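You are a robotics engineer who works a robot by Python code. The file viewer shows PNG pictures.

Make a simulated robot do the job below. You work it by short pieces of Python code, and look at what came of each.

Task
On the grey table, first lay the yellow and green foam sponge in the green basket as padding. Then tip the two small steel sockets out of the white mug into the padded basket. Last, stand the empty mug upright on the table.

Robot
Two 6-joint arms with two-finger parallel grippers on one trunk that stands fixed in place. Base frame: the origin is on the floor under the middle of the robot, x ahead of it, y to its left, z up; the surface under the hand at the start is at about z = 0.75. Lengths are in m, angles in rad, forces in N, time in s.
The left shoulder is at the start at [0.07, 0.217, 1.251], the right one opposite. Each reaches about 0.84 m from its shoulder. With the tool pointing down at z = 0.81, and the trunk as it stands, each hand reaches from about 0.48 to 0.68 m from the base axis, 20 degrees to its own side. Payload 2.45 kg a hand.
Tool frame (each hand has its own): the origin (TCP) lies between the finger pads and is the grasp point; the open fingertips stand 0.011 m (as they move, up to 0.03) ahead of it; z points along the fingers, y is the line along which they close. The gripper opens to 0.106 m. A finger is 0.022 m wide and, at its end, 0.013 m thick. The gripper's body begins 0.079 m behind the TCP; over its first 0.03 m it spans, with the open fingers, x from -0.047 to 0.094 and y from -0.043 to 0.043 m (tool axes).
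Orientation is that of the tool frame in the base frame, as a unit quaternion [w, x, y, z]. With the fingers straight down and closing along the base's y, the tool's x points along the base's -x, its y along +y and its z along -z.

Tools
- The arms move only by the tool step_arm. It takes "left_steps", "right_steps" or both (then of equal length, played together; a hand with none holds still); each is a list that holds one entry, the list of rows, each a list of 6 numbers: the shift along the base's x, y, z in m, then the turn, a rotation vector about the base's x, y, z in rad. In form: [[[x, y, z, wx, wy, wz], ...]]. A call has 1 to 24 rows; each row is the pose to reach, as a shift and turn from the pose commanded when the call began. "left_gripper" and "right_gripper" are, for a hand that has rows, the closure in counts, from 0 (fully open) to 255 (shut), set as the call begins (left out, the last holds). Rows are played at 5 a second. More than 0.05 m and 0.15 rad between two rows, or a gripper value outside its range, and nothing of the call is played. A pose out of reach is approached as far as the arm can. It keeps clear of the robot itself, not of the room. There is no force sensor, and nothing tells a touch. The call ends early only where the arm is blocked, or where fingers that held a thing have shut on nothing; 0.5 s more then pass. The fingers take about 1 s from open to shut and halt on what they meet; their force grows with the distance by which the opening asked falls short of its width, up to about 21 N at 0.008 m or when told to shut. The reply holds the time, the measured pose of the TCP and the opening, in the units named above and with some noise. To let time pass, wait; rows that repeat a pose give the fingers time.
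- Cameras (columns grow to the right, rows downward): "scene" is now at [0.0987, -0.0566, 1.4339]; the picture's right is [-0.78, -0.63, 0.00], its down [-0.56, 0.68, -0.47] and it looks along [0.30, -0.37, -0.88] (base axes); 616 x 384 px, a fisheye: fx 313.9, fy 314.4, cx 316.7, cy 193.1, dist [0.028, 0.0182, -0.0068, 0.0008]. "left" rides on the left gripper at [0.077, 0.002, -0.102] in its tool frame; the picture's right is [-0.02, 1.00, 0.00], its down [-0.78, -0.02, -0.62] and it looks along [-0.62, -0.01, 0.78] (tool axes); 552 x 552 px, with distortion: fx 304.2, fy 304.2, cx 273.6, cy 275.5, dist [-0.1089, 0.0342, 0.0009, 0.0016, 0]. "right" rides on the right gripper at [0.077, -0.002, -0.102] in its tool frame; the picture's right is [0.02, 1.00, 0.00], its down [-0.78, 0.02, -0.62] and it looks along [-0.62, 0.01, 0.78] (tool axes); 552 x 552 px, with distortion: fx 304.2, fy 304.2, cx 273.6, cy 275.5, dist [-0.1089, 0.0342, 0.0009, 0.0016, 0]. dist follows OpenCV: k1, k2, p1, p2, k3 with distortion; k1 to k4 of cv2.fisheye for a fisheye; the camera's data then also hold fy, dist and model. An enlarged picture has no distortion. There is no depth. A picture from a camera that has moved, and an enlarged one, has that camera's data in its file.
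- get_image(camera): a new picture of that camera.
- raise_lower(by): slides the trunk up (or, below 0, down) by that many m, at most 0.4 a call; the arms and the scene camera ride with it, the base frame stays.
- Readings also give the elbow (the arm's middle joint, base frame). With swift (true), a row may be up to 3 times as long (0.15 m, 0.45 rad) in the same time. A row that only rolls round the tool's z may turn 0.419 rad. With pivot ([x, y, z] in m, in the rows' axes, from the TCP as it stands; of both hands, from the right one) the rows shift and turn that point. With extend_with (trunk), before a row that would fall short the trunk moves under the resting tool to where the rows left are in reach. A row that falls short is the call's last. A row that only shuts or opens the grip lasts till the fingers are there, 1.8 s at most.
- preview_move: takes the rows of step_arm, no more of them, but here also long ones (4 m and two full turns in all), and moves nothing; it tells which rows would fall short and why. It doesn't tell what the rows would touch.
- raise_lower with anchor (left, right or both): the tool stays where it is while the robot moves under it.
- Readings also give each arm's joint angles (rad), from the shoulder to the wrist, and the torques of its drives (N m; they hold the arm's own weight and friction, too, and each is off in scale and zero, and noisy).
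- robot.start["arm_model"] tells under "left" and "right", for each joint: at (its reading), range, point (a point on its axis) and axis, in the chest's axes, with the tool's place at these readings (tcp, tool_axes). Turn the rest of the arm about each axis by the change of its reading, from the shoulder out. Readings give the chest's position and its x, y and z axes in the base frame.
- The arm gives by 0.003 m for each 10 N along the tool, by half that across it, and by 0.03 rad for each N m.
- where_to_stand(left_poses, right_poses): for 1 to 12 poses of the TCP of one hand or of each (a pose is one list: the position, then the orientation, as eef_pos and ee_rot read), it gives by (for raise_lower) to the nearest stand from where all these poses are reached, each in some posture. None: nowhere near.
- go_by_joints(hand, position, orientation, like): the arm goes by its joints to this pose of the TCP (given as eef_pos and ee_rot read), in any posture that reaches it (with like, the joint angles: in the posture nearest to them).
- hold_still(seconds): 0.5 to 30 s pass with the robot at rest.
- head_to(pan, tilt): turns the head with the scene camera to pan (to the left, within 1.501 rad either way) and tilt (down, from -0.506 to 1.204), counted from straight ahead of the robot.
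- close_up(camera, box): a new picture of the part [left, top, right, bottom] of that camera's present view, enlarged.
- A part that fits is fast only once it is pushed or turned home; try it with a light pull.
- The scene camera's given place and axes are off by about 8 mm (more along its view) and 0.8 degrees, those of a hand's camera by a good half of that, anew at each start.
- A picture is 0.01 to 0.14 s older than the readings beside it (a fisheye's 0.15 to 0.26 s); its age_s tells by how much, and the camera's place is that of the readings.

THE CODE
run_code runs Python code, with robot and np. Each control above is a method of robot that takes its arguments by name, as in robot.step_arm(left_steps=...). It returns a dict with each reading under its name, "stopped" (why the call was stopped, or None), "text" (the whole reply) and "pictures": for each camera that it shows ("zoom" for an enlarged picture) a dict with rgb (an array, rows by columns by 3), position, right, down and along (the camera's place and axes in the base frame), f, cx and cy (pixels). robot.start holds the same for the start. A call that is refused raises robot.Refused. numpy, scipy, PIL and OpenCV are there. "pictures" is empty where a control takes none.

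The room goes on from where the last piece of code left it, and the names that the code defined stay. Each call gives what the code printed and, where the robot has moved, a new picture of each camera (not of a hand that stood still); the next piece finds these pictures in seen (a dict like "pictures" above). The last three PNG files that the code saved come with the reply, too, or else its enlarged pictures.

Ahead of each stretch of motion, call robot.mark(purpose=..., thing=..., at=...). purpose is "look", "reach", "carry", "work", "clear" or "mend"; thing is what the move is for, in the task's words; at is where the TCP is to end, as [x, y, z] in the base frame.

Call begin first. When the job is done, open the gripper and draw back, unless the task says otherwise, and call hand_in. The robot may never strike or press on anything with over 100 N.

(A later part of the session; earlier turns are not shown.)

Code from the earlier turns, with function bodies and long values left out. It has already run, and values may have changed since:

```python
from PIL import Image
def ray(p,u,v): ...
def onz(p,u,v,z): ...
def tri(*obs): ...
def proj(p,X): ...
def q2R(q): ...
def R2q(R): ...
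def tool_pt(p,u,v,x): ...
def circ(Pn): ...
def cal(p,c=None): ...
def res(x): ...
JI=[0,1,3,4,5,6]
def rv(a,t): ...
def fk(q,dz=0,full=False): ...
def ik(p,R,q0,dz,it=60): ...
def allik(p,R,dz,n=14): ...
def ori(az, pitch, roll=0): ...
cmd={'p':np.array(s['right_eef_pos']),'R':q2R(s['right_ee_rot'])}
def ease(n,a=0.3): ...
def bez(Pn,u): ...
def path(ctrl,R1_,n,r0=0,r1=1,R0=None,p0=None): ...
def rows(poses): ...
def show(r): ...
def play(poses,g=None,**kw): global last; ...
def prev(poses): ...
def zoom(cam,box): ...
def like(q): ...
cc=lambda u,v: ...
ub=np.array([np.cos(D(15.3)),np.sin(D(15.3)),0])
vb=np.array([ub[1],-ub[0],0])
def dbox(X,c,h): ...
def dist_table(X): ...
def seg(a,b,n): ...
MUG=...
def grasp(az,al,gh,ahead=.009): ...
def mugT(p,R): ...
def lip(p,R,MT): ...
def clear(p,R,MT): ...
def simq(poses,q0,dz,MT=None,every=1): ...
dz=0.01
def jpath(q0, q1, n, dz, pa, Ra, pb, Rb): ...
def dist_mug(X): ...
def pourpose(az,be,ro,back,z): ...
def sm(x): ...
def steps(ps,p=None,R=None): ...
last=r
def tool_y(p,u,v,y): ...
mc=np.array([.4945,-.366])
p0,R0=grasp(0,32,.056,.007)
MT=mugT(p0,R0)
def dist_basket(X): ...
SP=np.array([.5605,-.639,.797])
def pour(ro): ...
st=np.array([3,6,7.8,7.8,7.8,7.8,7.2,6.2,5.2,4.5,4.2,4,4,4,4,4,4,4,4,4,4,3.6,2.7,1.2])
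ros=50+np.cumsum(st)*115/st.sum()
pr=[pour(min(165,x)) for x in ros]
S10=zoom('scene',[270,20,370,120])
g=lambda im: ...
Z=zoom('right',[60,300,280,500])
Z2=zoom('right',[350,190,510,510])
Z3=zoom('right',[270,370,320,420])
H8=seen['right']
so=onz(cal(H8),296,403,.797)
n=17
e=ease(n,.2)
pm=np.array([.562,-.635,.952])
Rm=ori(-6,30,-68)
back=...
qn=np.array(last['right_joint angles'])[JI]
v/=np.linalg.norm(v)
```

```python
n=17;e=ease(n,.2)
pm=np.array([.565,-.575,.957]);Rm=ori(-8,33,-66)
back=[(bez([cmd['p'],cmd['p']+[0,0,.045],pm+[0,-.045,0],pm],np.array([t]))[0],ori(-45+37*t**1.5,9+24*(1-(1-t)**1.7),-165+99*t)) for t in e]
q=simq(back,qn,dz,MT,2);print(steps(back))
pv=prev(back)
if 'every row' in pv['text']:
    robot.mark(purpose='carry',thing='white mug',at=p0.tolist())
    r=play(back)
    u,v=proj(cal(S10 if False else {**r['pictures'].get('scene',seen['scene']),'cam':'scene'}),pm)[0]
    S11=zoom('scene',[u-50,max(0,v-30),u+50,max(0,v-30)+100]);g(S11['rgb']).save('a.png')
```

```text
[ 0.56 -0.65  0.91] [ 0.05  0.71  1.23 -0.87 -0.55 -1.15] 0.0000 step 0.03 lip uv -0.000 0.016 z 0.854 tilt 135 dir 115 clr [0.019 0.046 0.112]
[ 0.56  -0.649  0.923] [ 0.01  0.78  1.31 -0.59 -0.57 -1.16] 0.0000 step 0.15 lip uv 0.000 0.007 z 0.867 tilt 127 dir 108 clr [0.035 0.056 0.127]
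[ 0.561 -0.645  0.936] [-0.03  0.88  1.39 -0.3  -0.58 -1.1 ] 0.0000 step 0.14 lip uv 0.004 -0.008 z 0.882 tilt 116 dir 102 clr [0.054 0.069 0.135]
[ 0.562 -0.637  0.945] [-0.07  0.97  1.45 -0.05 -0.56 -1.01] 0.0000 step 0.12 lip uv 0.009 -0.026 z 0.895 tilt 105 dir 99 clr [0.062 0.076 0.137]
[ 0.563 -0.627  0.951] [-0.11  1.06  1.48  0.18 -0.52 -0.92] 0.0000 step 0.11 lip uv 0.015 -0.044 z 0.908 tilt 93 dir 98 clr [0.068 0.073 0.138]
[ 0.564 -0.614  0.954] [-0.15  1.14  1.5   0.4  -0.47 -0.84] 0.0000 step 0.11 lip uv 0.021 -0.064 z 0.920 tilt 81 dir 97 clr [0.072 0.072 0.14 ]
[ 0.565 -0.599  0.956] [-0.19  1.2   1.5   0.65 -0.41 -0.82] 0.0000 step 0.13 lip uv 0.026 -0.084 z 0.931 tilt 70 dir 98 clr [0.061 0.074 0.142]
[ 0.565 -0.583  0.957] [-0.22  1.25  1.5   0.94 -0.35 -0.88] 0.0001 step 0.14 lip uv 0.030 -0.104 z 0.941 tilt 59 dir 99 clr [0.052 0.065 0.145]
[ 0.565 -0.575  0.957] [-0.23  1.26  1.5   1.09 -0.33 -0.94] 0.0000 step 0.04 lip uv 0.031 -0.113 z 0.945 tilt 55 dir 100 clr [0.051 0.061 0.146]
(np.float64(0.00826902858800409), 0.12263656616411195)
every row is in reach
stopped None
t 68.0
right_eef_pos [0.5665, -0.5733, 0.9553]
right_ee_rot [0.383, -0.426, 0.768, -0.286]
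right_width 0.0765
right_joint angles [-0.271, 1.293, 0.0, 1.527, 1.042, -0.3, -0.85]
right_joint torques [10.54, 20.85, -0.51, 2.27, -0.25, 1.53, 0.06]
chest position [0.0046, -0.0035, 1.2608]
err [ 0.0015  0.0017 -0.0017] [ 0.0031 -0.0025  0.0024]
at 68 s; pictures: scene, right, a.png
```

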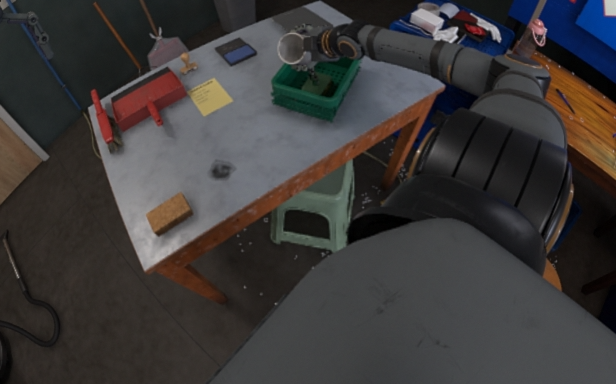

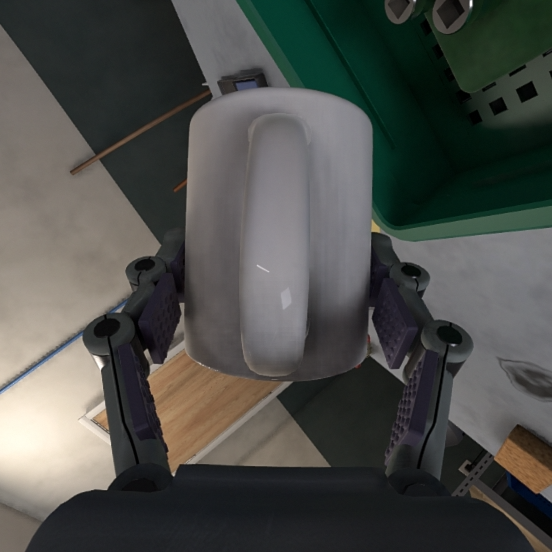

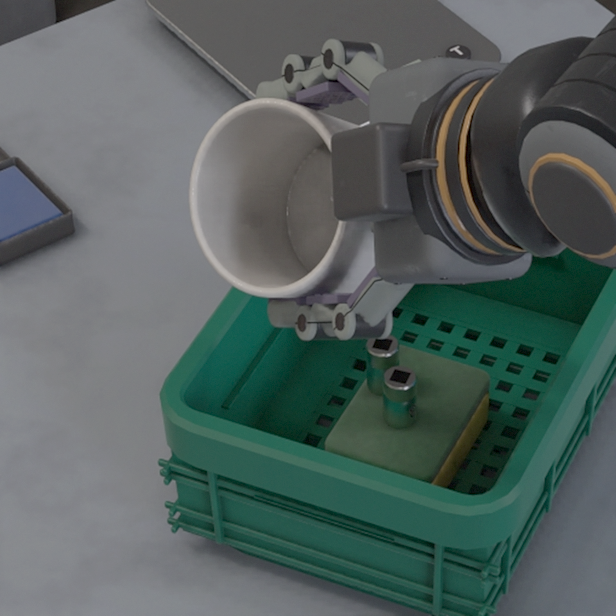

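```python
n=19;e=ease(n,.35)
pd=p0+[0,0,-.0005]
c=path([[.575,-.49,.958],[.585,-.37,.96],p0+[.003,0,.09],pd],R0,n)
home=[(p,ori(-8*(1-sm(t/.8)),33-sm(t/.8),-66*(1-np.clip(t/.75,0,1))**1.25)) for (p,_),t in zip(c,e)]
qn=np.array(last['right_joint angles'])[JI]
q=simq(home,qn,dz,MT,2);print(steps(home))
pv=prev(home)
if 'every row' in pv['text'] and steps(home)[1]<.15 and min(min(clear(p,R,MT)) for p,R in home)>.025:
    robot.mark(purpose='carry',thing='white mug',at=pd.tolist())
    r=play(home)
    S12=zoom('scene',[235,105,325,195])
```

```text
[ 0.565 -0.572  0.957] [-0.23  1.26  1.51  1.07 -0.33 -0.9 ] 0.0000 step 0.05 lip uv 0.033 -0.115 z 0.946 tilt 54 dir 100 clr [0.051 0.06  0.147]
[ 0.568 -0.55   0.957] [-0.24  1.24  1.58  0.9  -0.36 -0.62] 0.0000 step 0.16 lip uv 0.043 -0.137 z 0.952 tilt 48 dir 98 clr [0.053 0.044 0.149]
[ 0.57  -0.511  0.957] [-0.23  1.19  1.68  0.72 -0.43 -0.27] 0.0000 step 0.17 lip uv 0.058 -0.172 z 0.960 tilt 39 dir 95 clr [0.07  0.033 0.154]
[ 0.568 -0.468  0.953] [-0.23  1.12  1.78  0.59 -0.5   0.02] 0.0000 step 0.14 lip uv 0.070 -0.211 z 0.967 tilt 27 dir 92 clr [0.092 0.05  0.157]
[ 0.559 -0.427  0.943] [-0.25  1.04  1.87  0.48 -0.55  0.27] 0.0000 step 0.12 lip uv 0.072 -0.249 z 0.967 tilt 17 dir 91 clr [0.096 0.06  0.152]
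[ 0.54  -0.394  0.923] [-0.32  0.97  1.93  0.37 -0.55  0.5 ] 0.0000 step 0.11 lip uv 0.062 -0.281 z 0.955 tilt 7 dir 90 clr [0.097 0.085 0.131]
[ 0.516 -0.374  0.893] [-0.4   0.88  1.95  0.26 -0.5   0.64] 0.0000 step 0.06 lip uv 0.050 -0.299 z 0.929 tilt 0 dir 78 clr [0.101 0.115 0.103]
[ 0.497 -0.367  0.856] [-0.44  0.76  1.91  0.2  -0.43  0.58] 0.0000 step 0.06 lip uv 0.016 -0.277 z 0.892 tilt 0 dir 0 clr [0.107 0.127 0.075]
[ 0.49  -0.366  0.825] [-0.44  0.67  1.83  0.21 -0.37  0.46] 0.0000 step 0.06 lip uv 0.009 -0.280 z 0.862 tilt 0 dir 0 clr [0.11  0.13  0.051]
[ 0.489 -0.366  0.814] [-0.42  0.63  1.8   0.24 -0.34  0.4 ] 0.0000 step 0.02 lip uv 0.008 -0.281 z 0.850 tilt 0 dir 0 clr [0.111 0.13  0.039]
(np.float64(0.021752897771895076), 0.11244772456603723)
every row is in reach
stopped None
t 72.1
right_eef_pos [0.4883, -0.3631, 0.8163]
right_ee_rot [0.486, -0.004, 0.874, 0.0]
right_width 0.0765
right_joint angles [-0.436, 0.63, 0.0, 1.819, 0.206, -0.347, 0.426]
right_joint torques [3.6, 7.43, -0.35, 4.78, 0.05, 0.3, 0.01]
chest position [0.0023, -0.0023, 1.2603]
err [-0.0003  0.0029  0.0026] [-0.0039 -0.0027  0.007 ]
at 72 s; pictures: scene, right, 066_zoom.png
```

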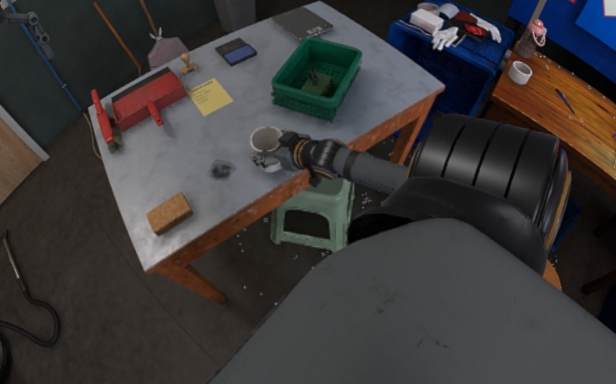

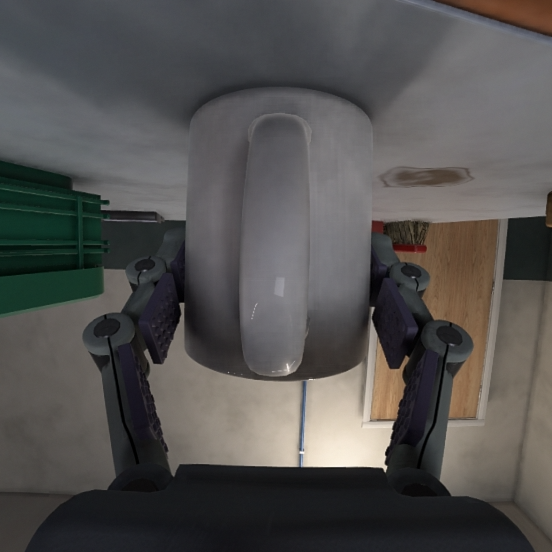

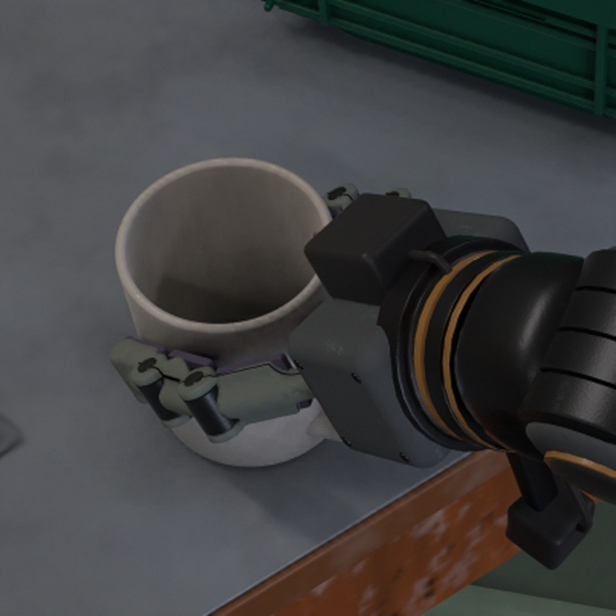

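```python
pf=np.array([.492,-.365,.97]);Rf=ori(0,60)
n=11;e=ease(n)
c=path([pd+[-.015,.001,.05],[.475,-.365,.92],pf],Rf,n)
out=[(p,ori(0,32+28*t**1.15)) for (p,_),t in zip(c,e)]
qn=np.array(last['right_joint angles'])[JI]
q=simq(out,qn,dz,None,2);print(steps(out))
MW=MUG+np.r_[mc,.7545]
print([round(float(((MW-p)@R)[:,2].min()),3) for p,R in out])
pv=prev(out)
if 'every row' in pv['text']:
    robot.mark(purpose='clear',thing='white mug',at=pf.tolist())
    r=play([(pd,R0)],g=0)
    if r['right_width']>.1: r=play(out)
    S13=zoom('scene',[235,30,385,180]);g(S13['rgb']).save('a.png')
    L2=zoom('left',[0,0,110,110]);g(L2['rgb']).save('b.png')
```

```text
[ 0.487 -0.366  0.818] [-0.43  0.65  1.82  0.23 -0.36  0.43] 0.0001 step 0.02 
[ 0.481 -0.365  0.846] [-0.47  0.8   1.94  0.25 -0.5   0.57] 0.0000 step 0.09 
[ 0.478 -0.365  0.883] [-0.49  1.05  2.06  0.38 -0.66  0.73] 0.0000 step 0.13 
[ 0.48  -0.365  0.92 ] [-0.45  1.31  2.12  0.61 -0.76  0.82] 0.0000 step 0.13 
[ 0.487 -0.365  0.954] [-0.26  1.28  2.12  0.86 -1.01  0.63] 0.0000 step 0.16 
[ 0.492 -0.365  0.97 ] [-0.12  1.16  2.1   0.91 -1.21  0.51] 0.0000 step 0.05 
(np.float64(0.01845711041460992), 0.06228243639887516)
[-0.065, -0.055, -0.041, -0.025, -0.009, 0.009, 0.027, 0.046, 0.064, 0.077, 0.082]
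every row is in reach
stopped None
t 73.5
right_eef_pos [0.4894, -0.3643, 0.8126]
right_ee_rot [0.483, 0.003, 0.876, 0.0]
right_width 0.1061
right_joint angles [-0.429, 0.621, 0.0, 1.806, 0.216, -0.351, 0.417]
right_joint torques [6.29, 10.27, -0.64, 5.26, -0.19, 1.05, 0.08]
chest position [0.0036, -0.0029, 1.2609]
err [ 0.0008  0.0017 -0.0011] [ 0.0029  0.0045 -0.0052]
stopped None
t 76.3
right_eef_pos [0.4944, -0.3635, 0.9701]
right_ee_rot [0.258, -0.001, 0.966, 0.001]
right_width 0.1061
right_joint angles [-0.115, 1.154, 0.0, 2.107, 0.899, -1.216, 0.52]
right_joint torques [9.72, 13.1, -0.83, 2.81, -0.45, 0.49, 0.09]
chest position [0.004, -0.0032, 1.2609]
err [0.0024 0.0015 0.0001] [0.0014 0.0016 0.0024]
at 76 s; pictures: scene, right, a.png, b.png
```

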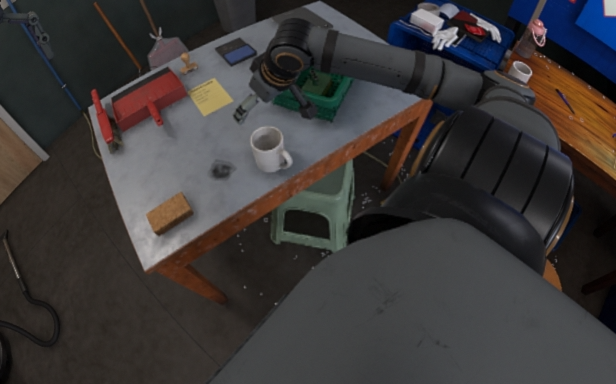

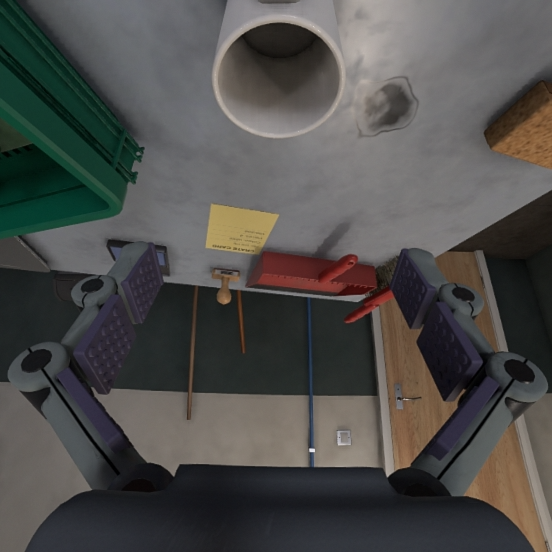

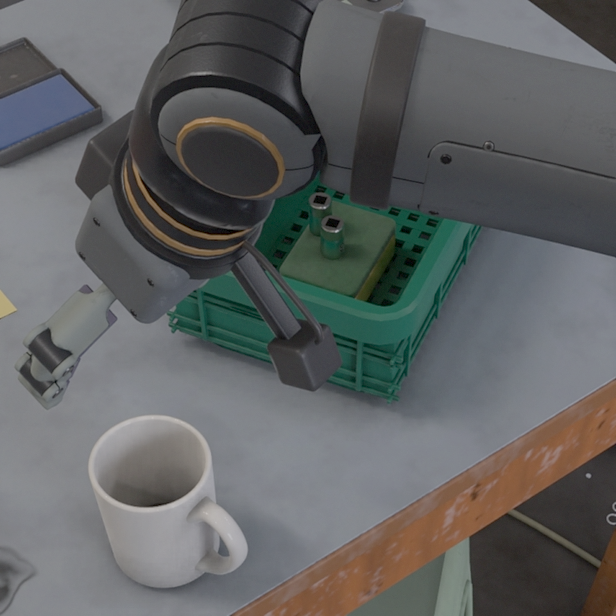

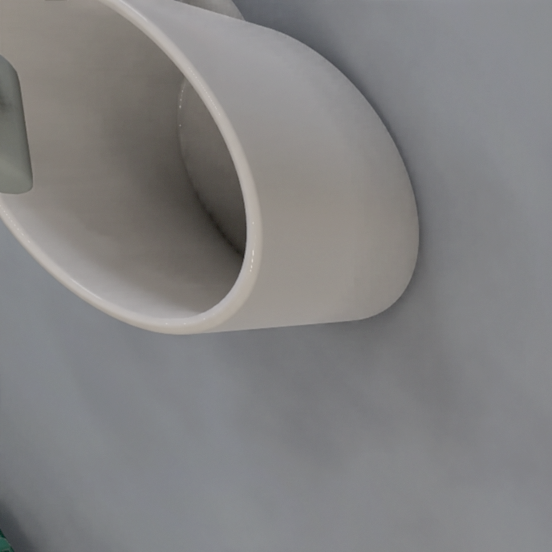

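Request:
hand_in()

```text
Handed in.
```

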